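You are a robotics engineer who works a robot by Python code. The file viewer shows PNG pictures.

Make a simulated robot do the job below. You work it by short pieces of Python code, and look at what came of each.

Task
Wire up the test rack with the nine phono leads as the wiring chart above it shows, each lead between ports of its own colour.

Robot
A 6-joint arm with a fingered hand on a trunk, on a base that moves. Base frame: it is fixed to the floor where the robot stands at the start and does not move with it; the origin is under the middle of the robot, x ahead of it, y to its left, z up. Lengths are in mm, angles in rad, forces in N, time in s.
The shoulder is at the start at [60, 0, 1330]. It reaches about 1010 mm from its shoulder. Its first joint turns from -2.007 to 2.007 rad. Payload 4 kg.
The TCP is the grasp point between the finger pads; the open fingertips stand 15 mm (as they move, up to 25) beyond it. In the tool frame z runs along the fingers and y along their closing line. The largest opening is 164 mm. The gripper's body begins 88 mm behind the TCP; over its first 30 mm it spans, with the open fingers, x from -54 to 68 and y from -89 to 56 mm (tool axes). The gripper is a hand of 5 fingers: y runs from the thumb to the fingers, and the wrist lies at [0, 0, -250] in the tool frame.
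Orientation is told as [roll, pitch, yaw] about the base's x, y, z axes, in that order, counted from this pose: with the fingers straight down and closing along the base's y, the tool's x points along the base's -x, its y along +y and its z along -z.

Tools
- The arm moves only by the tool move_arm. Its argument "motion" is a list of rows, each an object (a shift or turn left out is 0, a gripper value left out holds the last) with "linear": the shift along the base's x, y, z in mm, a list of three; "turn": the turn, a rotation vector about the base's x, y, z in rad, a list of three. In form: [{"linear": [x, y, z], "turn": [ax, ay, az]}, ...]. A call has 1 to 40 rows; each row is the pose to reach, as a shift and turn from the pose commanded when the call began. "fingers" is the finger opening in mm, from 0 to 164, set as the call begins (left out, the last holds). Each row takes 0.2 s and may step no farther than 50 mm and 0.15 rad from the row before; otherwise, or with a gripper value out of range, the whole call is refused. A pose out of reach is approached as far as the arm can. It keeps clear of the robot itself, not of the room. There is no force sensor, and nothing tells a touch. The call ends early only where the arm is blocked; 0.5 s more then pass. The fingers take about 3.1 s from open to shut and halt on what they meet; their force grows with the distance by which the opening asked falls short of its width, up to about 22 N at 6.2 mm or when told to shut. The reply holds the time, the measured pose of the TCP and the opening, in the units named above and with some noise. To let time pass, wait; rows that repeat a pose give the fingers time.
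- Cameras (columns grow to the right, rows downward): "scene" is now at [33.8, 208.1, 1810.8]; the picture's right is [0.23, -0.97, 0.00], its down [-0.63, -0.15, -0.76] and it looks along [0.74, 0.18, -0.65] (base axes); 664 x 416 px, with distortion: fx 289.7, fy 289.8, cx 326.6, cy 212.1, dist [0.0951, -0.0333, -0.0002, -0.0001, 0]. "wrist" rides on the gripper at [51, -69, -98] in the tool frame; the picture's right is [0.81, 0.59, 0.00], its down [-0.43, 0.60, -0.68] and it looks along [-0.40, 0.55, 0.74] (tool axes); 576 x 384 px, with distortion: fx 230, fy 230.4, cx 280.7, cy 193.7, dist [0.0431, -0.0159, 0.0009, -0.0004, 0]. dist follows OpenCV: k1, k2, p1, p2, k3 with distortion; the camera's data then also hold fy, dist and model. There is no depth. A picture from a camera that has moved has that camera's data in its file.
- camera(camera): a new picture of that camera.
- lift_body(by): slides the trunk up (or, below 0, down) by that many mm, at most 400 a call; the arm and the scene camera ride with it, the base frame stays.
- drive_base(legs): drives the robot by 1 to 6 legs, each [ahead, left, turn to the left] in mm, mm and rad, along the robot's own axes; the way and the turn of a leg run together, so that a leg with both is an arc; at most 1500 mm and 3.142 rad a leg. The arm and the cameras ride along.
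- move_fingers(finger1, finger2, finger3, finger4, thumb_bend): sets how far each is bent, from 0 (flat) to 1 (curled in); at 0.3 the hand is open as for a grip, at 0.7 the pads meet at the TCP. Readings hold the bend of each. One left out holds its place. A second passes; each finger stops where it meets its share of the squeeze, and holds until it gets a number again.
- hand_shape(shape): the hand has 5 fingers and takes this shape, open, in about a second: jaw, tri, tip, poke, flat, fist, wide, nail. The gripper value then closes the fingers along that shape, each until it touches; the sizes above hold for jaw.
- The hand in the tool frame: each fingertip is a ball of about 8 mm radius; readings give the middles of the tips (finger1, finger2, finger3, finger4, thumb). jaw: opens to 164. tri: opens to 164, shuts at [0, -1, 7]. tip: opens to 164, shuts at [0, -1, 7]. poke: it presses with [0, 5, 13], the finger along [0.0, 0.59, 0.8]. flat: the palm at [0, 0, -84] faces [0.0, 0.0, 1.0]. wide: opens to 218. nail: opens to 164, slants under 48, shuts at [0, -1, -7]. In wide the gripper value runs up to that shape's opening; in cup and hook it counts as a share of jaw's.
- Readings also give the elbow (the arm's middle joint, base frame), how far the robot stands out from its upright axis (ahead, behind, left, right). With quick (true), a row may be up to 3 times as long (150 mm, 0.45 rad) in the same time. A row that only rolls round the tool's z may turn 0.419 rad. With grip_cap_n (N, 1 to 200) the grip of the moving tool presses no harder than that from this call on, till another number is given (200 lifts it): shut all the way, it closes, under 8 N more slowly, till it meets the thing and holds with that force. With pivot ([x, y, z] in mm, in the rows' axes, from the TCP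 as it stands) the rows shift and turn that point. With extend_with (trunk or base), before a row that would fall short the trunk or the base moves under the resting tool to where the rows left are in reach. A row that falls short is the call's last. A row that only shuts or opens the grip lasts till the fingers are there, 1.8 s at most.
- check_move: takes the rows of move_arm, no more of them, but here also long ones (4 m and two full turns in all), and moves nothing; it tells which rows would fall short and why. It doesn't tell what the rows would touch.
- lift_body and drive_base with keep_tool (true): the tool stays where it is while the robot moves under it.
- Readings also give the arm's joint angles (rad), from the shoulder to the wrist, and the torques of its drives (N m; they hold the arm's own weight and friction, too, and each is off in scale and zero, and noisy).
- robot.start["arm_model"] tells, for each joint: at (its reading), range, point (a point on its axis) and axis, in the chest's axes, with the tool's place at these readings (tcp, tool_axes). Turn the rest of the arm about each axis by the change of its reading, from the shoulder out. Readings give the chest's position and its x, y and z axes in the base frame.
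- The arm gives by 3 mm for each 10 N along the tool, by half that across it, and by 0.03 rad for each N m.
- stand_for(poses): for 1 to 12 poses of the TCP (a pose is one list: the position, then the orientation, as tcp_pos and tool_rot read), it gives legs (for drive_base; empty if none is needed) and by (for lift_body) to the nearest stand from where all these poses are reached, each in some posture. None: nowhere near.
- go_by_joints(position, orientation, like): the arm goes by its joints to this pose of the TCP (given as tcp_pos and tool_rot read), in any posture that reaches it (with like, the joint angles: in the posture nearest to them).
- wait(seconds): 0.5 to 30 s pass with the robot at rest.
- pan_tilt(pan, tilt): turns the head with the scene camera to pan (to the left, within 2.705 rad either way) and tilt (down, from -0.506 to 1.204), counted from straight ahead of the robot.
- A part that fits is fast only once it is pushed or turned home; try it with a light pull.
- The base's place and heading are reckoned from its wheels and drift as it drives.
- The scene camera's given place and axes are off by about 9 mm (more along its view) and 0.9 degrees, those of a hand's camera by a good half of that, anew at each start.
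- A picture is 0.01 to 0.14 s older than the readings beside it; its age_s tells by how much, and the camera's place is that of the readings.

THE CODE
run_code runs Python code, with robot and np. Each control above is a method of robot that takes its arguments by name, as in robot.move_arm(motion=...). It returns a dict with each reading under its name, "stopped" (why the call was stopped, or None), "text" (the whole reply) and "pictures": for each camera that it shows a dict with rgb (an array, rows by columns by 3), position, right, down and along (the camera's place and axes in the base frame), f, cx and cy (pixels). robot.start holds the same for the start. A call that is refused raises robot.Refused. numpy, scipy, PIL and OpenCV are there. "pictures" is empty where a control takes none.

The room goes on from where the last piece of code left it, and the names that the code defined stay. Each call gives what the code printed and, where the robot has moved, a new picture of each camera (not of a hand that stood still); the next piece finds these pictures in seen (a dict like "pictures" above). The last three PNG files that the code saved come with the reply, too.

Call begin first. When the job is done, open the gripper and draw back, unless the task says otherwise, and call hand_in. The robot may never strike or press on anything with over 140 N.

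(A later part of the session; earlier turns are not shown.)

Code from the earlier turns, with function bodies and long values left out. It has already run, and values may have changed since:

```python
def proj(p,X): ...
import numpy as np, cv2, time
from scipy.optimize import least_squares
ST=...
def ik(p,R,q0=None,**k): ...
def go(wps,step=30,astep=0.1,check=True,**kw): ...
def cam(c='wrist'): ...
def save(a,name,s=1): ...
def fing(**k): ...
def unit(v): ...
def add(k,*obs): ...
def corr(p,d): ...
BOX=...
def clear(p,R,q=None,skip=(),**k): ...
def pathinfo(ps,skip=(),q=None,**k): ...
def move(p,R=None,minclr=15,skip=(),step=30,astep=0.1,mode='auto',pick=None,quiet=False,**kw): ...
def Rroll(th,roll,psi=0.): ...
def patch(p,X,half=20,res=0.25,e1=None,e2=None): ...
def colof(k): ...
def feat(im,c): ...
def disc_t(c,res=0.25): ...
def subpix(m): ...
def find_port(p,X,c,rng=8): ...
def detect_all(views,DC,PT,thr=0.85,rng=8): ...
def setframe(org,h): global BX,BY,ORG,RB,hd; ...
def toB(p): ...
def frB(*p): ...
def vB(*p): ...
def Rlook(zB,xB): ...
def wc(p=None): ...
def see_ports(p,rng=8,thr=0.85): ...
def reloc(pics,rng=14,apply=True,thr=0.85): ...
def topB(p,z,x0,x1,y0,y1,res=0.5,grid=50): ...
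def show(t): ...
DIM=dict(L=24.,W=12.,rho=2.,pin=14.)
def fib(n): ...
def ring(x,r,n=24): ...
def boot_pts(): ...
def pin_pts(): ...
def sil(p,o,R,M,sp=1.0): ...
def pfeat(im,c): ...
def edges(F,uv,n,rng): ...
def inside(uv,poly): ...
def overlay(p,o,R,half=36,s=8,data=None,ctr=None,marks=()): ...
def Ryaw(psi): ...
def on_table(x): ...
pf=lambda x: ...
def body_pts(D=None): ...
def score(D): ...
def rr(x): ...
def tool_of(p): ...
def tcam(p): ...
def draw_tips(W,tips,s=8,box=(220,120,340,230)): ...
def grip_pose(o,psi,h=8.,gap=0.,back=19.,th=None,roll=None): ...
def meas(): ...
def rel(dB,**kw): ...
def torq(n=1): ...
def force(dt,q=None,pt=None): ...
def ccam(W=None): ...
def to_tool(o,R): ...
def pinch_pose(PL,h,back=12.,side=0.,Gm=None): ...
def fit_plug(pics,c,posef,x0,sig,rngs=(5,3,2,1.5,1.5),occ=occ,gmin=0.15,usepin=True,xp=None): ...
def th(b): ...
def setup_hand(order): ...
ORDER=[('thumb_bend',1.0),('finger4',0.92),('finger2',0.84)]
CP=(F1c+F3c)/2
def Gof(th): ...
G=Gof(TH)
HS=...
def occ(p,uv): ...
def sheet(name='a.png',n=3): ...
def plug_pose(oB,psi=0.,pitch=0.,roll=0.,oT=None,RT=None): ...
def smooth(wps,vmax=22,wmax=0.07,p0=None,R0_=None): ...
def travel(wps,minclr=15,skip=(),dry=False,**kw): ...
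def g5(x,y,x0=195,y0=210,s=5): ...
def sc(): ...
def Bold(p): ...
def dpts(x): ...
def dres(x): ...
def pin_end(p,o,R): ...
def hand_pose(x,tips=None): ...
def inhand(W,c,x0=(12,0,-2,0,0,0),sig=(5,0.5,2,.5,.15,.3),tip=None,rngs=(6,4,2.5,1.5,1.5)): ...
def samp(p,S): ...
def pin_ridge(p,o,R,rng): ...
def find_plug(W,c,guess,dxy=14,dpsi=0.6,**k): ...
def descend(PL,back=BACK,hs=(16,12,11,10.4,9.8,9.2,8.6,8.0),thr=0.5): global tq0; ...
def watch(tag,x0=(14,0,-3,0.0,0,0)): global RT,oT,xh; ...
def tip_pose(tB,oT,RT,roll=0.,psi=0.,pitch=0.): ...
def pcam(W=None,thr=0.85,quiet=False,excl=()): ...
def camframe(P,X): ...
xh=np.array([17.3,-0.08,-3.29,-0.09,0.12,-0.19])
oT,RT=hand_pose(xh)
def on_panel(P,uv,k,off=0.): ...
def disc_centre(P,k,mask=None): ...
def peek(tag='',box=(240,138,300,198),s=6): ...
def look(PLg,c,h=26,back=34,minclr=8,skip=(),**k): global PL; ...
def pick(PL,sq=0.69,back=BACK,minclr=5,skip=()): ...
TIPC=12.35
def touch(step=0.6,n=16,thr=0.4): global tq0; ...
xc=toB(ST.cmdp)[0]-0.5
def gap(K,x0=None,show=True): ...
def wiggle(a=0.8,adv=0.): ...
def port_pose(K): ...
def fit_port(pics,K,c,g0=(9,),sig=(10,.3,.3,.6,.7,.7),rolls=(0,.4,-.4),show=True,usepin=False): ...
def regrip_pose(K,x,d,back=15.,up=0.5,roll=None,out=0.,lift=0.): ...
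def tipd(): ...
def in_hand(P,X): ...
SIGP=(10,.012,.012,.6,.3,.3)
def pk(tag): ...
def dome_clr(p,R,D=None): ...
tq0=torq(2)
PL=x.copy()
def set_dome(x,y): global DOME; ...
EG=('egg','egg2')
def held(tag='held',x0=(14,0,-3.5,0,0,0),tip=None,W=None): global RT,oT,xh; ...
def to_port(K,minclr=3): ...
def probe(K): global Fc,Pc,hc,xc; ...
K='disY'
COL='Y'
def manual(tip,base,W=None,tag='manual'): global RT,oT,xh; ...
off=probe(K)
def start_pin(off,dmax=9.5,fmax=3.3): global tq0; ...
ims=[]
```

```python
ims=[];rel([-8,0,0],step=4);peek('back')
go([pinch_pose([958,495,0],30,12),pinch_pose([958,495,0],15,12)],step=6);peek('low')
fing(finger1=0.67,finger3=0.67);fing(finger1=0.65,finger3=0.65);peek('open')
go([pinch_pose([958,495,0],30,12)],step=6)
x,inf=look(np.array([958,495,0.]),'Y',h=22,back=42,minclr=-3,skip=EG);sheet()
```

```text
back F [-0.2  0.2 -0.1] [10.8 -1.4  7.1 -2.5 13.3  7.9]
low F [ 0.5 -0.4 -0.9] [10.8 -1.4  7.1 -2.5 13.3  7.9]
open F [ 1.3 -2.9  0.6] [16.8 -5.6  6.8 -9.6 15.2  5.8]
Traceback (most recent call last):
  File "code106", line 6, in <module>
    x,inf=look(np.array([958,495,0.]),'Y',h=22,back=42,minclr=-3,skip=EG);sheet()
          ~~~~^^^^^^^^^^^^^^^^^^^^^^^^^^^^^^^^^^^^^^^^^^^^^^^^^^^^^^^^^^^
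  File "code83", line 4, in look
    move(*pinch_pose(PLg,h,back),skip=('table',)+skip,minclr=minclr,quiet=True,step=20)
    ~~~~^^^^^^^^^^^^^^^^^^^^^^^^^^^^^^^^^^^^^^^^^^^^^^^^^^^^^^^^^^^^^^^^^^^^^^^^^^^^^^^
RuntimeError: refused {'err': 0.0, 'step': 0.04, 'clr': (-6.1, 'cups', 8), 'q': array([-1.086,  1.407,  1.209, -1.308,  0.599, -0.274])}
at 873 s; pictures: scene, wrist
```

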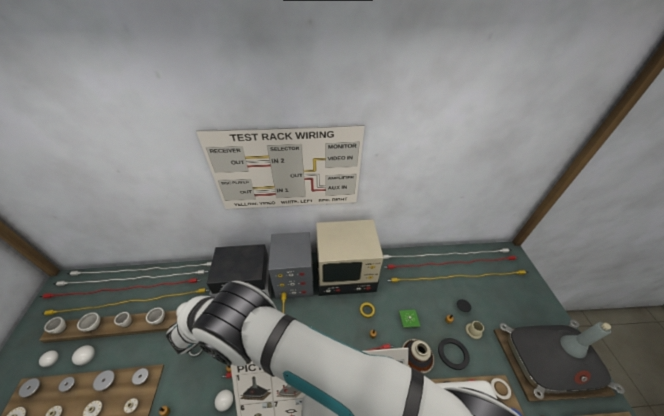

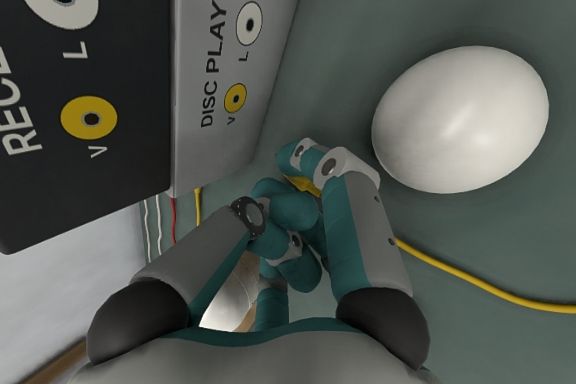

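```python
import inspect,time
names=[n for n,v in globals().items() if callable(v) and getattr(v,'__module__',None) in (None,'__main__',globals().get('__name__')) and hasattr(v,'__code__')]
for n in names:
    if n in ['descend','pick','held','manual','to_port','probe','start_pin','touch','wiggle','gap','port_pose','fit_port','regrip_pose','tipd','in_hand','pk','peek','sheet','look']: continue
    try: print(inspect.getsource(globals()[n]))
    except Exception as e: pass
print(SIGP, ORDER, G, CP)
print(type(HS), len(HS)); print(HS)
ims=[]
save(cam()['rgb'],'w.png',2);save(cam('scene')['rgb'],'s.png',2)
```

```text
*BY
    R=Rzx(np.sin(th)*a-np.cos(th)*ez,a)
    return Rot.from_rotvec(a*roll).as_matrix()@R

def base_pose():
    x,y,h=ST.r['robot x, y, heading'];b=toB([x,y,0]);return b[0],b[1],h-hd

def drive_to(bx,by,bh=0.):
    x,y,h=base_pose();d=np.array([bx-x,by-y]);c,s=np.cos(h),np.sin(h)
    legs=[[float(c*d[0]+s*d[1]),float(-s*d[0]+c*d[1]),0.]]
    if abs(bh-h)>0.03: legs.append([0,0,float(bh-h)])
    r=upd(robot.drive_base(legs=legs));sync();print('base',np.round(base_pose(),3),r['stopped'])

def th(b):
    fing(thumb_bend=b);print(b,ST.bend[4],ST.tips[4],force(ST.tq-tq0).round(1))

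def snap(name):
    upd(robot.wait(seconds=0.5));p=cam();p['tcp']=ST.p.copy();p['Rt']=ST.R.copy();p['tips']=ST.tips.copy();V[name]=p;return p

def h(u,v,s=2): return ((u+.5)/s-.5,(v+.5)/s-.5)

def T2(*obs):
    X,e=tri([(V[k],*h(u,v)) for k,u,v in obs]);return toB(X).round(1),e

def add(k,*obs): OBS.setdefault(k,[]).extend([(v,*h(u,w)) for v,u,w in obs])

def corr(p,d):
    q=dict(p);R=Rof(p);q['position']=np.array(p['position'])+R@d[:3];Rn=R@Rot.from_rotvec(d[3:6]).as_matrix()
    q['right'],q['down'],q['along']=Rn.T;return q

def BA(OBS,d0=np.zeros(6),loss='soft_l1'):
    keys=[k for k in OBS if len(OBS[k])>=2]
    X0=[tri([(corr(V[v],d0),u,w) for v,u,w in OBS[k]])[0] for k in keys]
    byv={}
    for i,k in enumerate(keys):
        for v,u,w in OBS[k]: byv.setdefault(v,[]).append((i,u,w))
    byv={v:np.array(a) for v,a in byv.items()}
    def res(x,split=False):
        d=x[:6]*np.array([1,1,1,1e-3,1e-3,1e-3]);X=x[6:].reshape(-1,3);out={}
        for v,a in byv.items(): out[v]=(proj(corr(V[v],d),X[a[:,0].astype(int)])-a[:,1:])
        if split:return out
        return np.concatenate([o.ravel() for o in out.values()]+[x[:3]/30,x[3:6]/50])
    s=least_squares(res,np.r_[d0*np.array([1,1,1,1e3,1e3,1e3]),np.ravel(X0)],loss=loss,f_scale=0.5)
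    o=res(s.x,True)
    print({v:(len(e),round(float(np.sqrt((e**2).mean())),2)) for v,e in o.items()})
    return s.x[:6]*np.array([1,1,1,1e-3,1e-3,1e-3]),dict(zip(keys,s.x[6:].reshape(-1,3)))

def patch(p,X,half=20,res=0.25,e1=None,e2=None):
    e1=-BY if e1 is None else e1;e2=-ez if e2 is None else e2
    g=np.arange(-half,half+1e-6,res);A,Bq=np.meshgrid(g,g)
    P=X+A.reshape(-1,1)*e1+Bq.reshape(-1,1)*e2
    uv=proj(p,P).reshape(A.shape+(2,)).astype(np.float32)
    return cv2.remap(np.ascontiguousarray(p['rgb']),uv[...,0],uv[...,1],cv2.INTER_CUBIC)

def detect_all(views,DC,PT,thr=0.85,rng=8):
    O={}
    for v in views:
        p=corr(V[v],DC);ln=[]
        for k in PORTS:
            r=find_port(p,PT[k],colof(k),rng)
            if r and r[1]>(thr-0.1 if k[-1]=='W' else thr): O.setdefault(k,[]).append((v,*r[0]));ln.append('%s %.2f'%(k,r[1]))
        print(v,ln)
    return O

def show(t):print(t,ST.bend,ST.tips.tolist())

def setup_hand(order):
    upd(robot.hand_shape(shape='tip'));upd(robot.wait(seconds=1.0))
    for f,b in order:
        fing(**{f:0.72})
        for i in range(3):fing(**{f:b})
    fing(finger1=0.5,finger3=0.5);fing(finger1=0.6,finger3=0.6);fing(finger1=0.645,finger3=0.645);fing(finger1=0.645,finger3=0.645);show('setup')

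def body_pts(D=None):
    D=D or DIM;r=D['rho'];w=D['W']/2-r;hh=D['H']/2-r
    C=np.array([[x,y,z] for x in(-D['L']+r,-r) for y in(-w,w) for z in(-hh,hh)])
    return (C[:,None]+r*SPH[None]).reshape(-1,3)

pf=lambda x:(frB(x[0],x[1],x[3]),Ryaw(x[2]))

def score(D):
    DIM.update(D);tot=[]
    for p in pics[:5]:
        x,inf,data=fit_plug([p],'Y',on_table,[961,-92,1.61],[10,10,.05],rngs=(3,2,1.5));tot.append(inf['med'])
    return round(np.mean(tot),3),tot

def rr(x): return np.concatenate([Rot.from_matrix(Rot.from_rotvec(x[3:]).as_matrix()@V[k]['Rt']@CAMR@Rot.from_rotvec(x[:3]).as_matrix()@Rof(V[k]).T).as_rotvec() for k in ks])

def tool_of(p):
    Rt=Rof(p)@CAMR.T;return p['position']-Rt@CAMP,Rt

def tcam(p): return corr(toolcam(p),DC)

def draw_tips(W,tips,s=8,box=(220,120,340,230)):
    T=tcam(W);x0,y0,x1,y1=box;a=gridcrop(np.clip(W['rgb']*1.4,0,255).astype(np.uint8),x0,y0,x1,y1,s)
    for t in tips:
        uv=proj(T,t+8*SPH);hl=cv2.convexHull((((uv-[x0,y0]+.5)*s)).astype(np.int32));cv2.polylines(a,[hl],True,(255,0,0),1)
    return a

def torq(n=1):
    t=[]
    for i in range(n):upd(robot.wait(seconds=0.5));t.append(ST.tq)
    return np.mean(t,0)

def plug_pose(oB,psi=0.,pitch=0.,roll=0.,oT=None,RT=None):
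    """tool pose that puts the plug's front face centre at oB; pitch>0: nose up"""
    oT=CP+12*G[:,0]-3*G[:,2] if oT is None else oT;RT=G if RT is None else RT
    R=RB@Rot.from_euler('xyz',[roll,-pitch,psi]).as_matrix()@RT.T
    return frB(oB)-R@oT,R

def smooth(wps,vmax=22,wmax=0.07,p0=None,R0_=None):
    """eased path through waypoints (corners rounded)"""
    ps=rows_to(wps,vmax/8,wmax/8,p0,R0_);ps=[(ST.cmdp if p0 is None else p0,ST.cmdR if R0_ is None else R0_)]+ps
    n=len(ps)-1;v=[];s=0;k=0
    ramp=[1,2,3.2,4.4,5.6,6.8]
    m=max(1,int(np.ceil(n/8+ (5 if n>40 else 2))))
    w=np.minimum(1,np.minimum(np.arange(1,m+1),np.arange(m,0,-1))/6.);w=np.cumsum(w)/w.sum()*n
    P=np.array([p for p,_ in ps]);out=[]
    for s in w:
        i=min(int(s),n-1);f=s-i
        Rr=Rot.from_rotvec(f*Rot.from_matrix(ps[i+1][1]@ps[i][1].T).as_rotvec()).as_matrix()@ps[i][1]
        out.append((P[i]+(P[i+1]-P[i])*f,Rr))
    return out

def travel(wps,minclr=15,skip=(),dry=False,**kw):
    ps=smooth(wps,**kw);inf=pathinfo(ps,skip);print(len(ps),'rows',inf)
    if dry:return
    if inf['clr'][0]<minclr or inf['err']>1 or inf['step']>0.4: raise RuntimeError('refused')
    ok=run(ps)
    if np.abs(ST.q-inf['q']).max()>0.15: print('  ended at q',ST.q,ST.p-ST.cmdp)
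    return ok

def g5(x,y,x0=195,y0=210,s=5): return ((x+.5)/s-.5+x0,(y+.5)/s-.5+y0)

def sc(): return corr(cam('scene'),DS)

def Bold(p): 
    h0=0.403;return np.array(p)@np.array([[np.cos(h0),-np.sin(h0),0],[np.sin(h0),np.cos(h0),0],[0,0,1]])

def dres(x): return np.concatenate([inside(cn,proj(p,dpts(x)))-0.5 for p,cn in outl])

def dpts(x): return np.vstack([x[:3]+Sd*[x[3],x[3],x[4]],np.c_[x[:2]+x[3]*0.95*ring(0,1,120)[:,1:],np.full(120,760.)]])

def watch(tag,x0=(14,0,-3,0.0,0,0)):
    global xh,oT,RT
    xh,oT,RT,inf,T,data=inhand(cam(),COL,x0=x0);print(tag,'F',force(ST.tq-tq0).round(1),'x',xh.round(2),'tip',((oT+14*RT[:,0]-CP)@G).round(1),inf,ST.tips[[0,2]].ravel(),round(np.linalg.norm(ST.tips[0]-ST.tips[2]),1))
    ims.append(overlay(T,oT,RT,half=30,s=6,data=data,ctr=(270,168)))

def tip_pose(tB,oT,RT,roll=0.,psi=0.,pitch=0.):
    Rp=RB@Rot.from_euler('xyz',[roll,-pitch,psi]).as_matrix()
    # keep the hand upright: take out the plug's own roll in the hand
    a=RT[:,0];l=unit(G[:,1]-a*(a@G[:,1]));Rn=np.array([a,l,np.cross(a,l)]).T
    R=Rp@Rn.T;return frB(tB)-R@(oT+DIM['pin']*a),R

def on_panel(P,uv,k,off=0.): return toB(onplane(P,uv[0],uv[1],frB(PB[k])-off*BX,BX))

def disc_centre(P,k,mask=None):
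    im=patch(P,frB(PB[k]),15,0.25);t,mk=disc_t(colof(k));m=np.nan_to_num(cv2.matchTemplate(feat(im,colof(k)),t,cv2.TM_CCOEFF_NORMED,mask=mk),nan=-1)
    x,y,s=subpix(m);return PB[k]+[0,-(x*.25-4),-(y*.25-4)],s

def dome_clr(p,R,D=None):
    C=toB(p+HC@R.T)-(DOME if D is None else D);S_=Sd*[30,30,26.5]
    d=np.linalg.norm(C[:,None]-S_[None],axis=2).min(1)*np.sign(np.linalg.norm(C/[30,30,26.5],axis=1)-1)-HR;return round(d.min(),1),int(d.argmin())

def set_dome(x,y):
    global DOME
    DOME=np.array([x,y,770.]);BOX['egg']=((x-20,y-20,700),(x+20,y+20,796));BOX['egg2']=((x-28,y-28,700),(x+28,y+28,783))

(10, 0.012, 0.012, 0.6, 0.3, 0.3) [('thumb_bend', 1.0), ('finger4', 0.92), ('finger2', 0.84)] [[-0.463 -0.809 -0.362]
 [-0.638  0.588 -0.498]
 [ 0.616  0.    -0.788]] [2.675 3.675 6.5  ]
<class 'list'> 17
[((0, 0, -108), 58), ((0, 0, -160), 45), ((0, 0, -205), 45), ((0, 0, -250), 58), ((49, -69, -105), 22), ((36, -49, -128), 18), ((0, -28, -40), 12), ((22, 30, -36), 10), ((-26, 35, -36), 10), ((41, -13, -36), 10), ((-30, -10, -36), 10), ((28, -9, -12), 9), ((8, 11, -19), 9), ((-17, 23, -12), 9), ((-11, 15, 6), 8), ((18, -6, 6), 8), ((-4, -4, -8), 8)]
at 873 s; pictures: w.png, s.png
```

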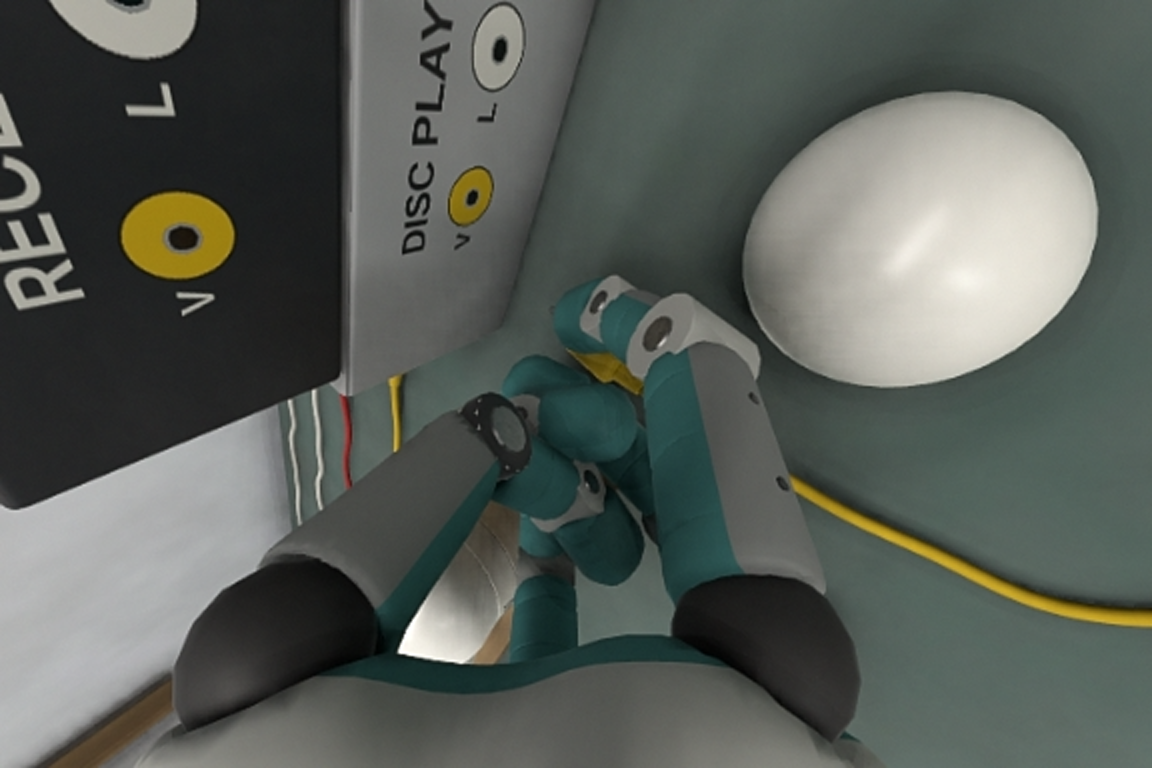

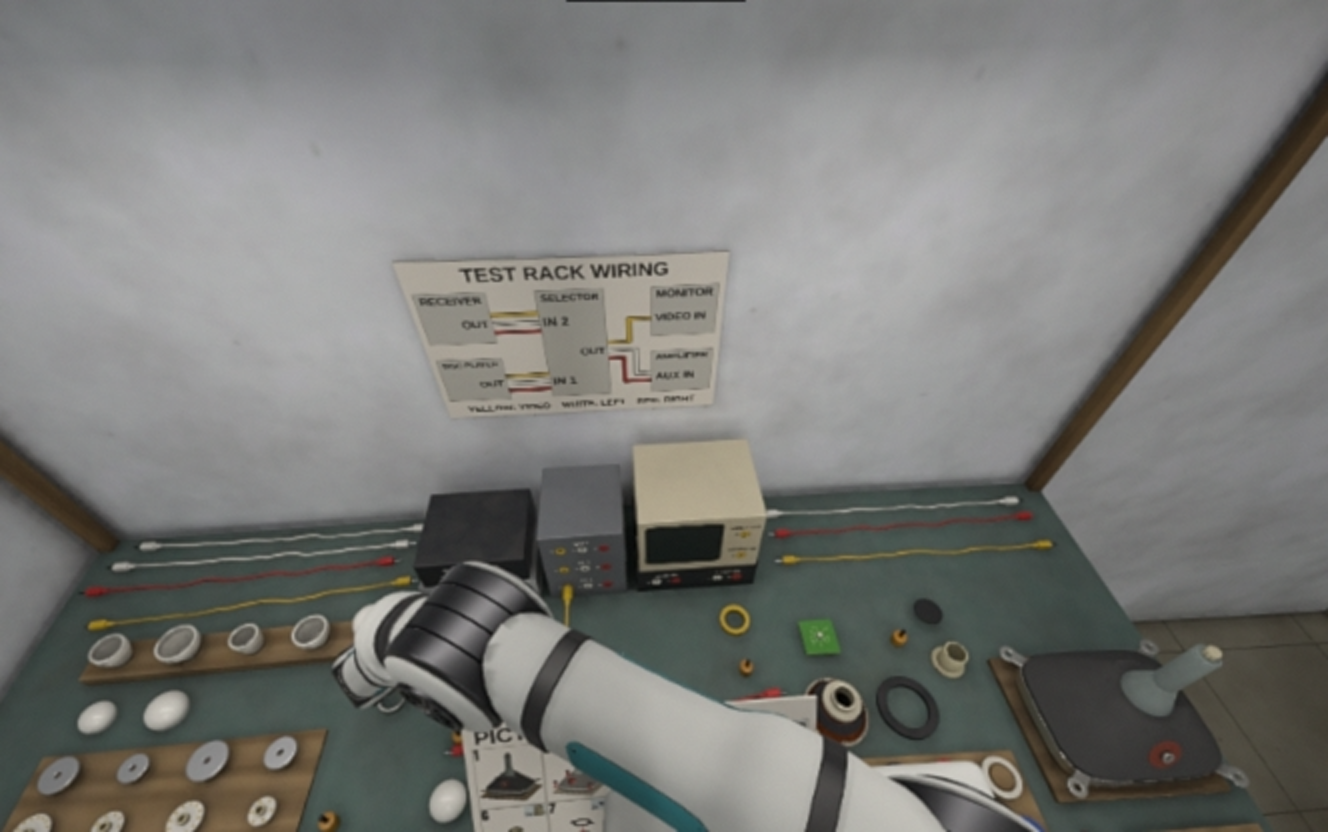

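```python
av=[]
for n in names:
    try: s=inspect.getsource(globals()[n]);av.append(n)
    except Exception as e: pass
print([n for n in names if n not in av])
```

```text
['upd', 'fk', 'jac', 'ik', 'rows_to', 'plan_ok', 'sync', 'run', 'go', 'cam', 'save', 'fing', 'unit', 'Rzx', 'jpath', 'toB', 'frB', 'iks', 'jgo', 'Rlook', 'clear', 'pathinfo', 'move', 'Rroll', 'colof', 'feat', 'disc_t', 'subpix', 'find_port', 'setframe', 'vB', 'wc', 'see_ports', 'reloc', 'topB', 'fib', 'ring', 'boot_pts', 'pin_pts', 'sil', 'pfeat', 'edges', 'inside', 'fit_plug', 'overlay', 'Ryaw', 'on_table', 'grip_pose', 'meas', 'rel', 'force', 'ccam', 'to_tool', 'Gof', 'pinch_pose', 'occ', 'pin_ridge', 'pin_end', 'hand_pose', 'inhand', 'samp', 'find_plug', 'pcam', 'camframe']
at 873 s; pictures: none, as the robot has not moved
```

```python
print(toB(ST.cmdp), ST.q, DIM, TIPC)
rel([0,0,25],step=10);rel([-15,0,10],step=10)
W=ccam();save(W['rgb'],'w.png',2)
save(topB(W,766,860,1000,420,620,0.25,20),'a.png')
```

```text
[945.58  495.005 797.921] [-1.045  1.412  1.164 -1.279  0.588 -0.353] {'L': 22.5, 'W': 12, 'rho': 1.8, 'pin': 14.0, 'H': 12} 12.35
at 875 s; pictures: scene, wrist, w.png, a.png
```

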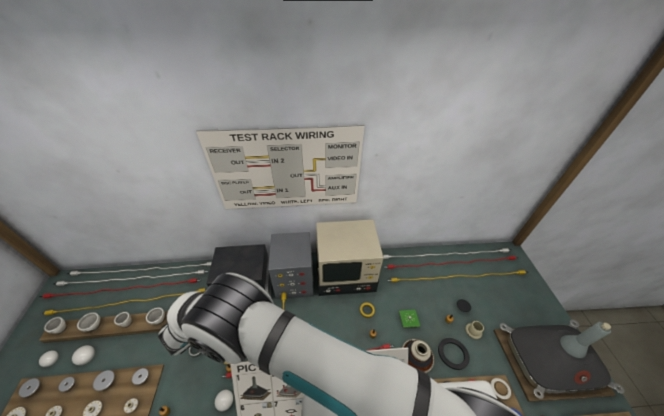

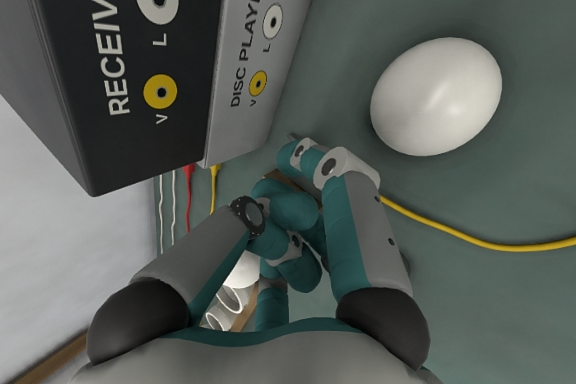

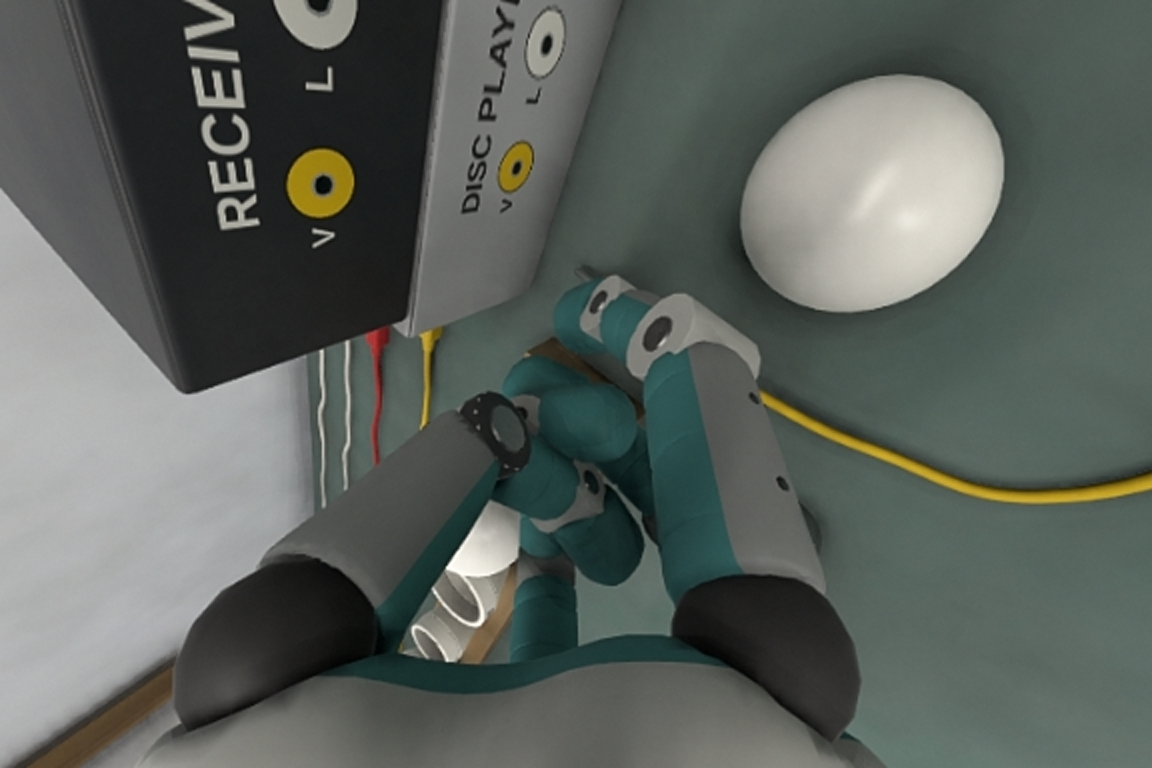

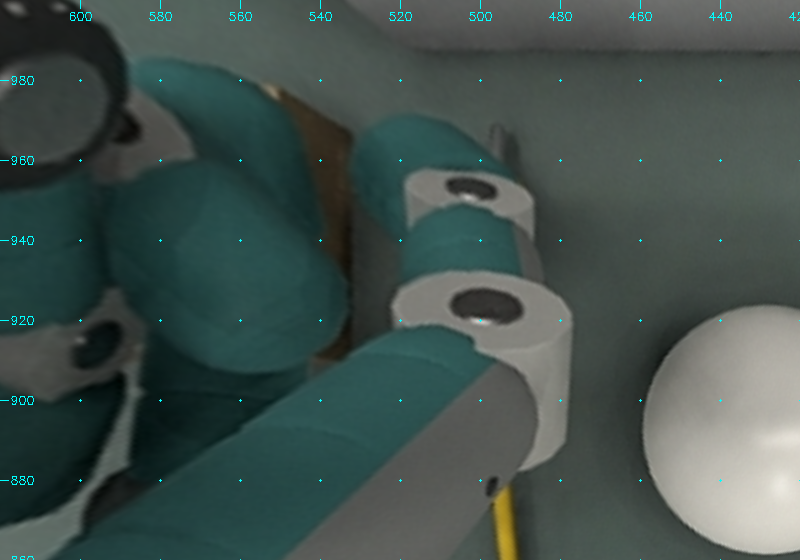

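```python
BOX['cups']=((903,531,700),(978,1080,775));BOX['cup1']=((903,558,700),(967,1080,850))
ims=[];COL='Y'
x,inf=look([955,496,0],'Y',h=26,back=50,minclr=4)
print(dome_clr(ST.cmdp,ST.cmdR))
sheet(n=1)
```

```text
plug [956.78 495.9   -0.07] {'n': 77, 'inl': 67, 'med': 0.29, 'pin': 0, 'po': np.float64(0.0), 's': 0.72}
(np.float64(12.1), 11)
at 876 s; pictures: scene, wrist, a.png
```

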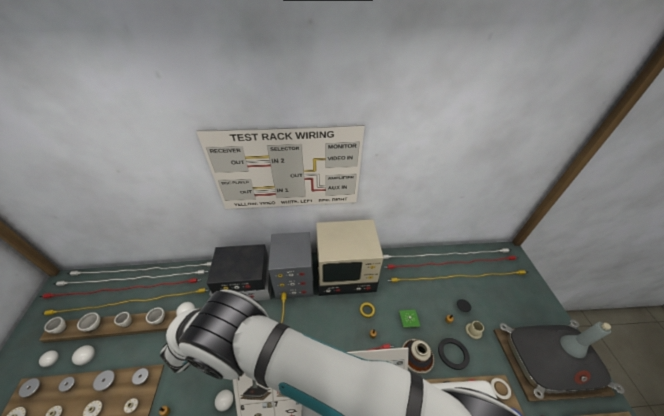

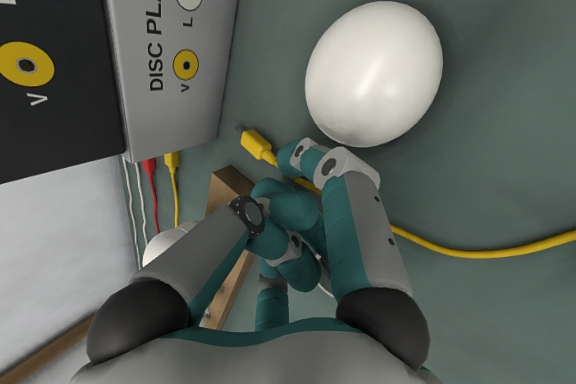

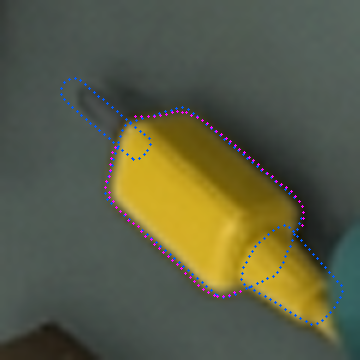

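```python
ims=[]
def pickb(PL,sq=0.705,back=28.5,minclr=4,skip=(),sink=0.6):
    move(*pinch_pose(PL,22,back),skip=('table',)+skip,minclr=minclr,quiet=True)
    hh=descend(PL,back);pk('down')
    fing(finger1=0.675,finger3=0.675);go([pinch_pose(PL,hh-sink,back)]);pk('near')
    fing(finger1=sq,finger3=sq);pk('shut')
    rel([0,0,3]);torq();pk('3');rel([0,0,27],step=8);torq();pk('up');print('tipd',round(tipd(),1))
pickb(PL)
sheet()
```

```text
touch at 12 [-0.1  0.1  3.4]
down F [-0.1  0.1  3.4] [16.8 -5.6  6.8 -7.7 12.1  6. ]
near F [-3.  -0.5  1.2] [13.3 -4.1  7.3 -7.5 11.5  6.5]
shut F [-4.2  3.7 -1.5] [ 5.9 -2.   5.2 -4.7  7.   6.6]
3 F [-3.8  3.5 -3. ] [ 8.6 -2.5  7.5 -5.   6.8  7.3]
up F [-4.1  3.4 -2.9] [ 8.6 -2.5  7.5 -5.   6.8  7.3]
tipd 16.5
at 886 s; pictures: scene, wrist, a.png
```

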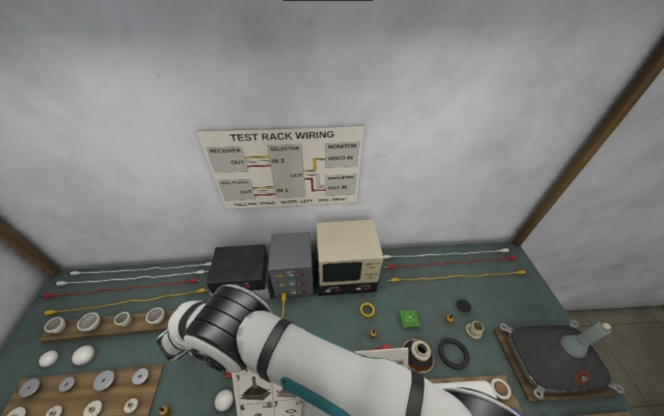

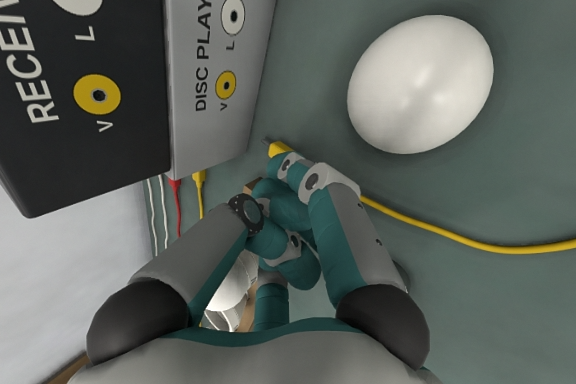

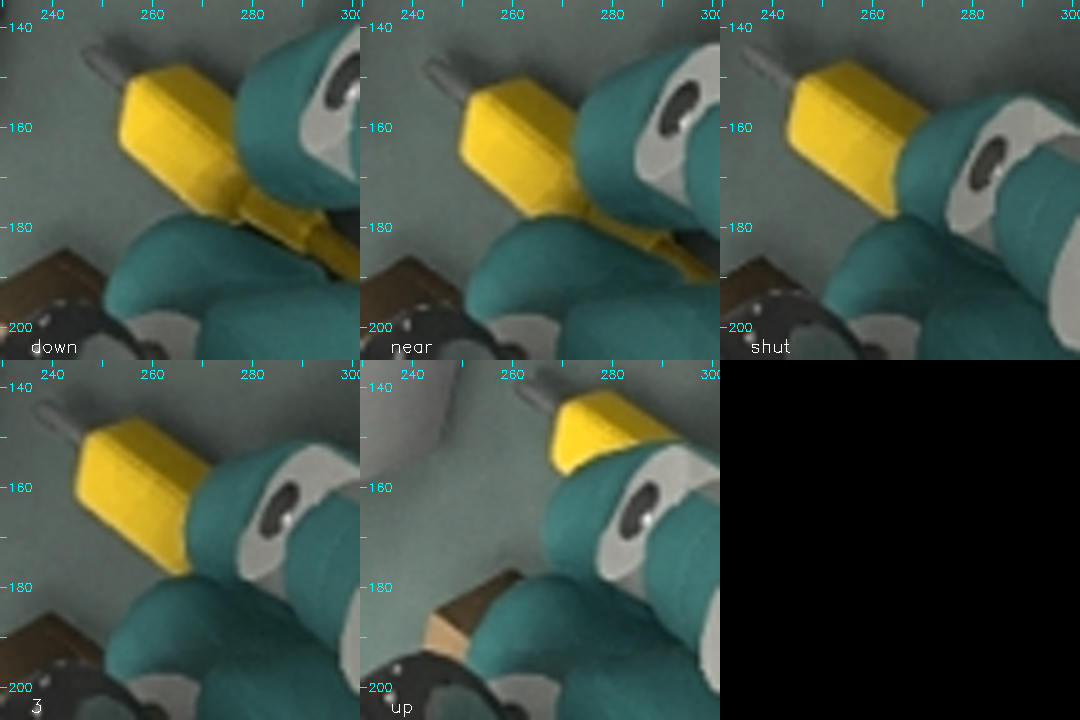

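```python
fing(finger1=0.645,finger3=0.645)
for hh in (40,22,16,12,10):
    p,R=pinch_pose(PL,hh,28.5);r=ik(p,R);q=r[0] if isinstance(r,tuple) else r
    print(hh,clear(p,R,q,skip=('table',)),clear(p,R,q,skip=('table','egg','egg2','cups','cup1','left')))
print({k:v for k,v in ST.r.items() if k not in('text','pictures')})
print(toB(ST.r['elbow']) if 'elbow' in ST.r else None)
t=[torq(1) for i in range(4)];print(np.round(t,2),tq0.round(2))
save(cam('scene')['rgb'][250:416,100:400],'s.png',4)
```

```text
40 (7.1, 'cup1', 8) (57.4, 'sign', 'arm')
22 (7.1, 'cup1', 8) (43.8, 'sign', 'arm')
16 (4.6, 'egg', 9) (39.5, 'sign', 'arm')
12 (1.4, 'cups', 13) (36.7, 'sign', 'arm')
10 (-0.3, 'cups', 13) (35.3, 'sign', 'arm')
{'stopped': None, 'clock': 887.0, 'tcp_pos': [655.9, 823.9, 809.0], 'tool_rot': [-0.565, -0.368, 1.392], 'gripper_width': 49.4, 'shape': 'fingers', 'bend': [0.64, 0.79, 0.64, 0.9, 1.0], 'fingertips': [[18.3, -5.9, 5.9], [-3.1, -4.6, -8.4], [-12.6, 17.1, 7.3], [17.0, 4.1, -27.4], [-0.7, 29.7, -43.4]], 'joint angles': [-1.079, 1.388, 0.0, 1.182, -1.208, 0.644, -0.339], 'joint torques': [0.5, -26.04, -1.41, -6.14, -0.47, 0.53, 0.04], 'elbow': [490.8, 519.9, 1328.4], 'trunk travel left (down, up)': [-829.0, 161.0], 'robot x, y, heading': [405.4, 143.1, 0.407], 'stands out': [517.0, 337.0, 599.0, 308.0], 'chest position': [405.3, 145.8, 1299.7], 'chest axes': [[0.9186, 0.3952, -0.001], [-0.3952, 0.9186, -0.0032], [-0.0003, 0.0033, 1.0]], 'head pan, tilt': [-0.099, 0.799]}
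[ 655.008  282.018 1327.624]
[[  0.65 -25.9   -6.19  -0.44   0.51   0.01]
 [  0.58 -25.84  -6.15  -0.46   0.55   0.  ]
 [  0.63 -25.74  -6.43  -0.46   0.52   0.02]
 [  0.53 -25.94  -6.23  -0.46   0.5    0.01]] [ -3.94 -22.94  -5.88  -0.22  -0.81  -0.12]
at 889 s; pictures: scene, wrist, s.png
```

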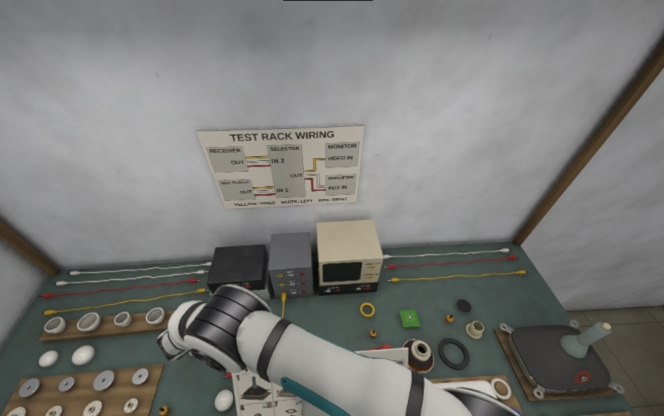

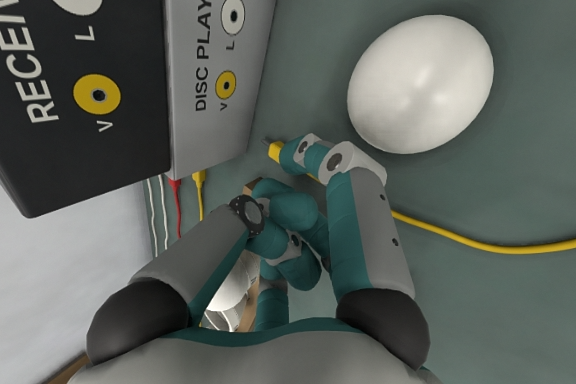

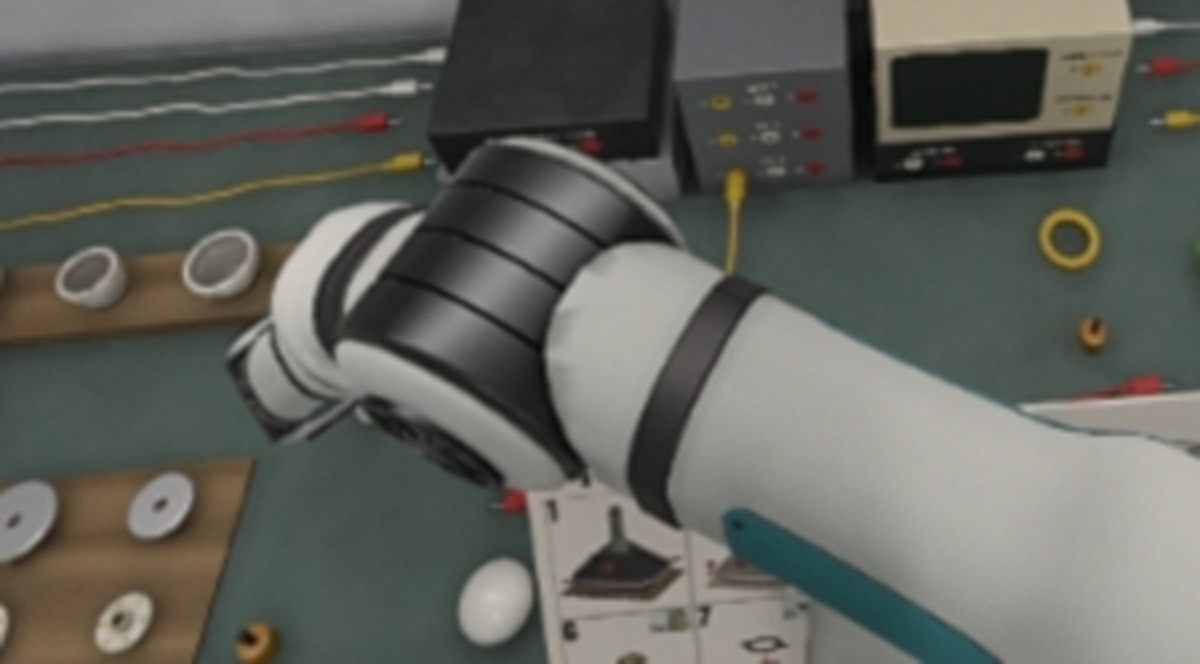

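```python
ims=[]
fing(finger1=0.67,finger3=0.67);fing(finger1=0.67,finger3=0.67);show('o');print(tipd())
x,inf=look(PL,'Y',h=30,back=50,minclr=3)
def descend(PL,back=14,hs=(24,16,12,11,10.4,9.8,9.2,8.6,8.0),thr=0.5,side=0.):
    global tq0
    for hh in hs:
        go([pinch_pose(PL,hh,back,side)],step=8);t=torq(1)
        if hh==hs[0]:tq0=(t+torq(1))/2
        F=force(t-tq0)
        if (F[2]>thr or np.abs(F).max()>1.5) and hh!=hs[0]:break
    print('touch at',hh,F.round(1));return hh
move(*pinch_pose(PL,26,29.5),skip=('table',),minclr=3,quiet=True)
hh=descend(PL,29.5);pk('down');sheet()
```

```text
o [0.67, 0.79, 0.67, 0.9, 1.0] [[14.2, -3.8, 6.1], [-2.5, -3.7, -7.1], [-9.3, 12.6, 6.5], [17.0, 4.1, -27.4], [0.2, 28.8, -44.7]]
28.65955338102811
plug [963.04 498.63  -0.02] {'n': 73, 'inl': 66, 'med': 0.26, 'pin': 0, 'po': np.float64(0.0), 's': 0.69}
touch at 12 [ 0.5 -2.7  2.9]
down F [ 0.5 -2.7  2.9] [14.2 -3.8  6.1 -9.4 12.   8. ]
at 897 s; pictures: scene, wrist, a.png
```

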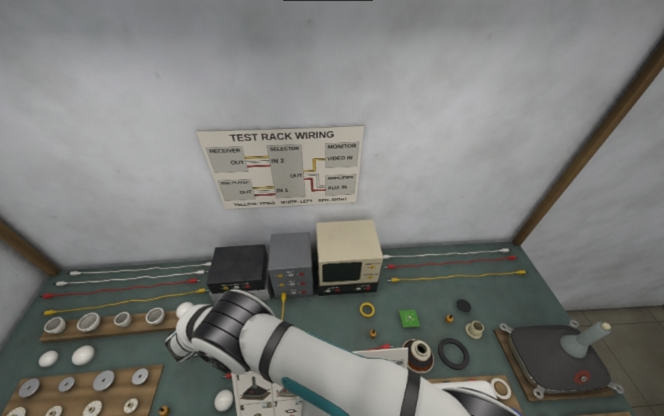

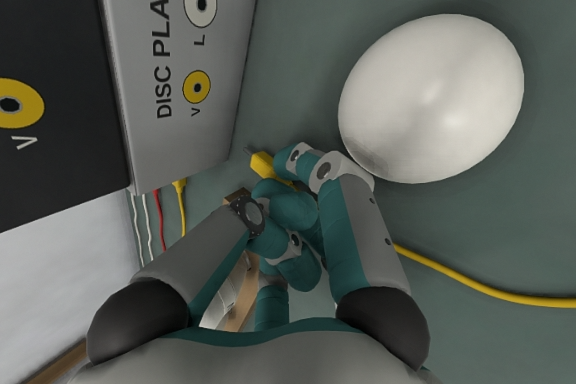

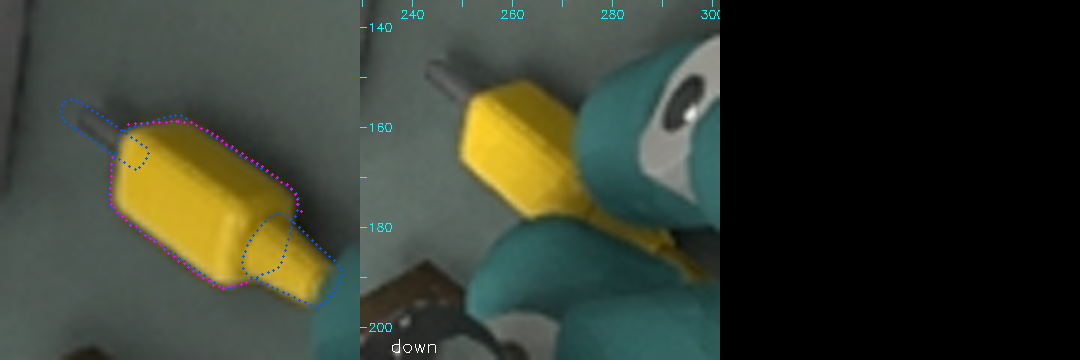

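```python
ims=[]
rel([0,0,18],step=8);fing(finger1=0.688,finger3=0.688);fing(finger1=0.688,finger3=0.688);print(tipd())
move(*pinch_pose(PL,28,11),skip=('table',),minclr=3,quiet=True)
hh=descend(PL,11,hs=(28,22,20,19,18,17,16,15,14,13),thr=0.8);pk('down')
p,R=ST.cmdp.copy(),ST.cmdR
for d in (-5,-10,-15):
    go([(p+vB(0,d,0),R)],step=3);pk(d);print(dome_clr(ST.cmdp,ST.cmdR))
rel([0,0,15],step=6);fing(finger1=0.66,finger3=0.66)
x,inf=look(PL+[0,-13,0],'Y',h=34,back=48,minclr=2)
sheet()
```

```text
23.949321493520436
touch at 18 [-0.4 -0.1  0.9]
down F [-0.4 -0.1  0.9] [11.3 -4.2  8.7 -7.2  9.6  5.9]
-5 F [0.  0.2 0.2] [12.8 -4.   7.4 -7.2 10.1  7.1]
(np.float64(11.8), 9)
-10 F [0.3 0.7 0.5] [12.8 -4.   7.4 -7.2 10.1  7.1]
(np.float64(9.6), 9)
-15 F [0.4 0.7 0.5] [12.8 -4.   7.4 -7.2 10.1  7.1]
(np.float64(7.6), 9)
plug [964.87 487.54  -0.08] {'n': 73, 'inl': 66, 'med': 0.25, 'pin': 0, 'po': np.float64(0.0), 's': 0.54}
at 912 s; pictures: scene, wrist, a.png
```

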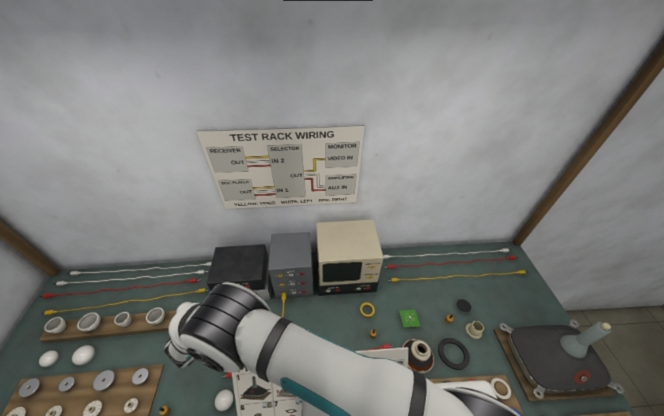

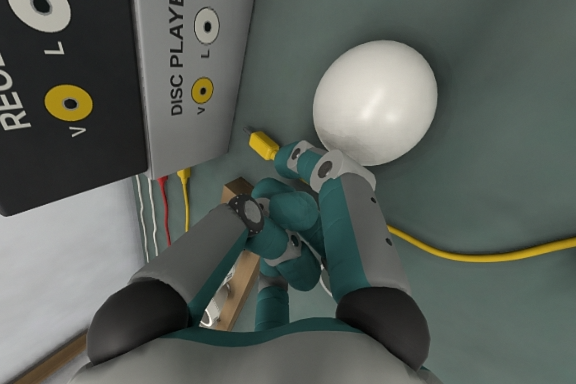

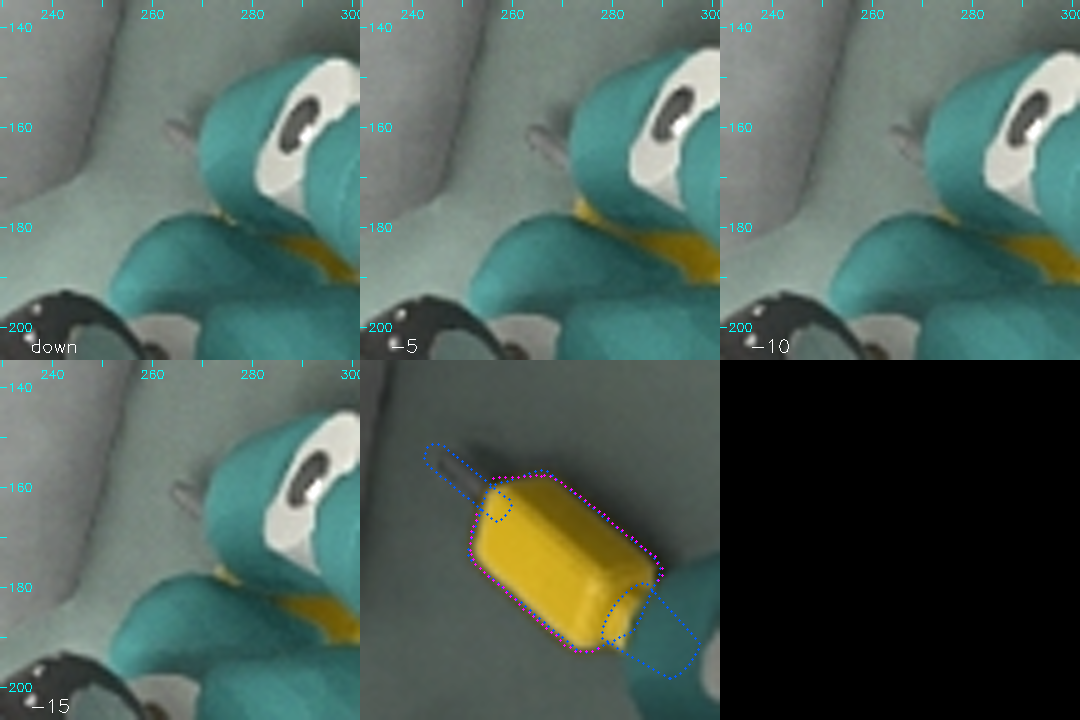

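```python
ims=[]
fing(finger1=0.668,finger3=0.668);fing(finger1=0.668,finger3=0.668)
print([dome_clr(*pinch_pose(PL,h_,29)) for h_ in (26,16,10)])
move(*pinch_pose(PL,26,29),skip=('table',)+EG,minclr=3,quiet=True)
hh=descend(PL,29);pk('down')
go([pinch_pose(PL,hh-0.8,29)]);torq();pk('sink')
fing(finger1=0.69,finger3=0.69);pk('.69');print(tipd())
fing(finger1=0.705,finger3=0.705);pk('.705');print(tipd())
rel([0,0,3]);torq();pk('3');rel([0,0,17],step=8);torq();pk('up');print('tipd',round(tipd(),1))
sheet()
```

```text
[(np.float64(13.1), 11), (np.float64(4.6), 9), (np.float64(-0.3), 9)]
touch at 9.2 [1.  0.2 1.4]
down F [1.  0.2 1.4] [14.5 -5.4  7.1 -9.4 11.7  7.1]
sink F [ 0.3 -0.4  2.9] [14.5 -5.4  7.1 -9.5 12.5  6.6]
.69 F [ 2.  -0.4  2.9] [10.7 -1.9  6.7 -4.8  9.3  6.9]
19.12406860477132
.705 F [1.6 0.1 2.5] [ 9.4 -0.7  6.3 -2.6  9.5  5.5]
15.769590990257166
3 F [ 0.3  0.1 -0.4] [ 8.  -2.1  6.1 -4.4  6.   7.4]
up F [ 0.1 -0.1  0. ] [ 8.  -2.1  6.1 -4.4  6.   7.4]
tipd 14.9
at 931 s; pictures: scene, wrist, a.png
```

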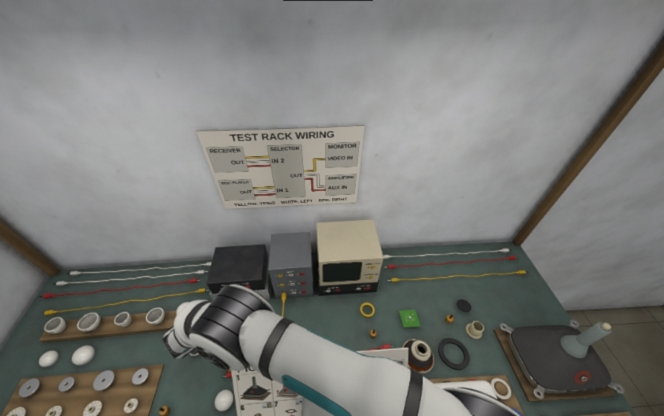

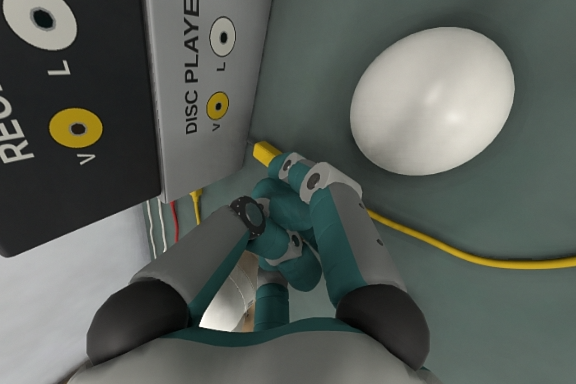

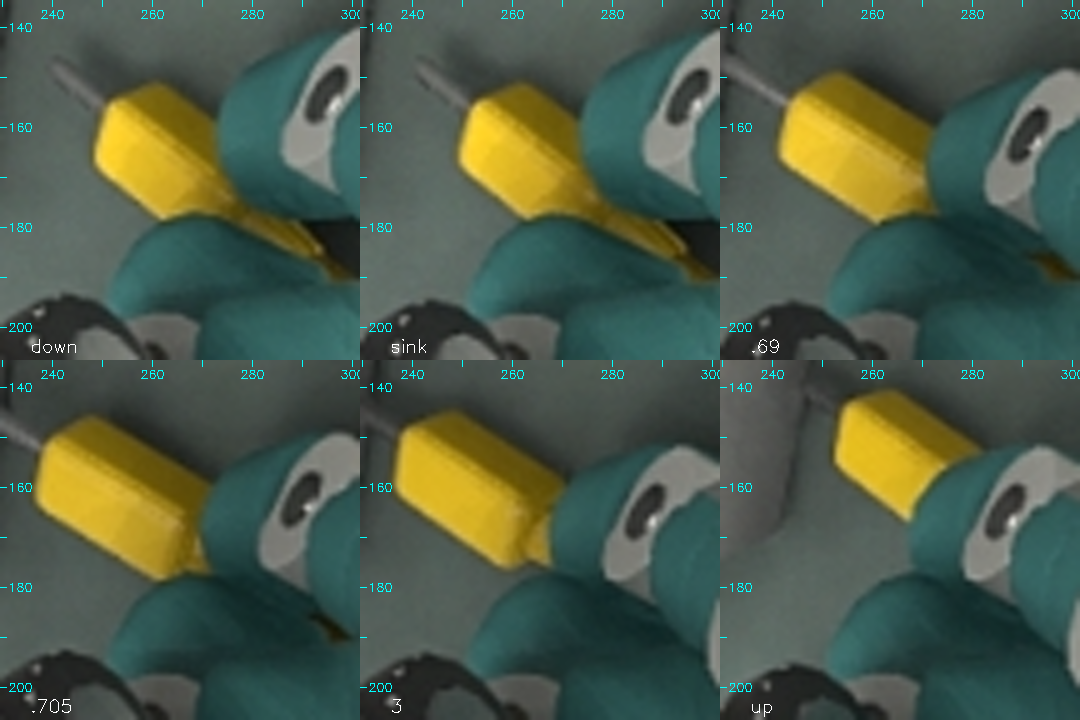

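```python
ims=[]
rel([0,0,10]);fing(finger1=0.652,finger3=0.652)
x,inf=look([974,488,0],'Y',h=30,back=48,minclr=2)
print([(clear(*pinch_pose(PL,h_,14),skip=('table',)+EG),dome_clr(*pinch_pose(PL,h_,14))) for h_ in (26,16,10)])
sheet(n=1)
```

```text
plug [976.37 489.31  -0.03] {'n': 75, 'inl': 69, 'med': 0.26, 'pin': 0, 'po': np.float64(0.0), 's': 0.59}
[((14.4, 'cup1', 0), (np.float64(21.0), 9)), ((9.8, 'cups', 13), (np.float64(13.5), 9)), ((6.2, 'cups', 13), (np.float64(9.5), 9))]
at 934 s; pictures: scene, wrist, a.png
```

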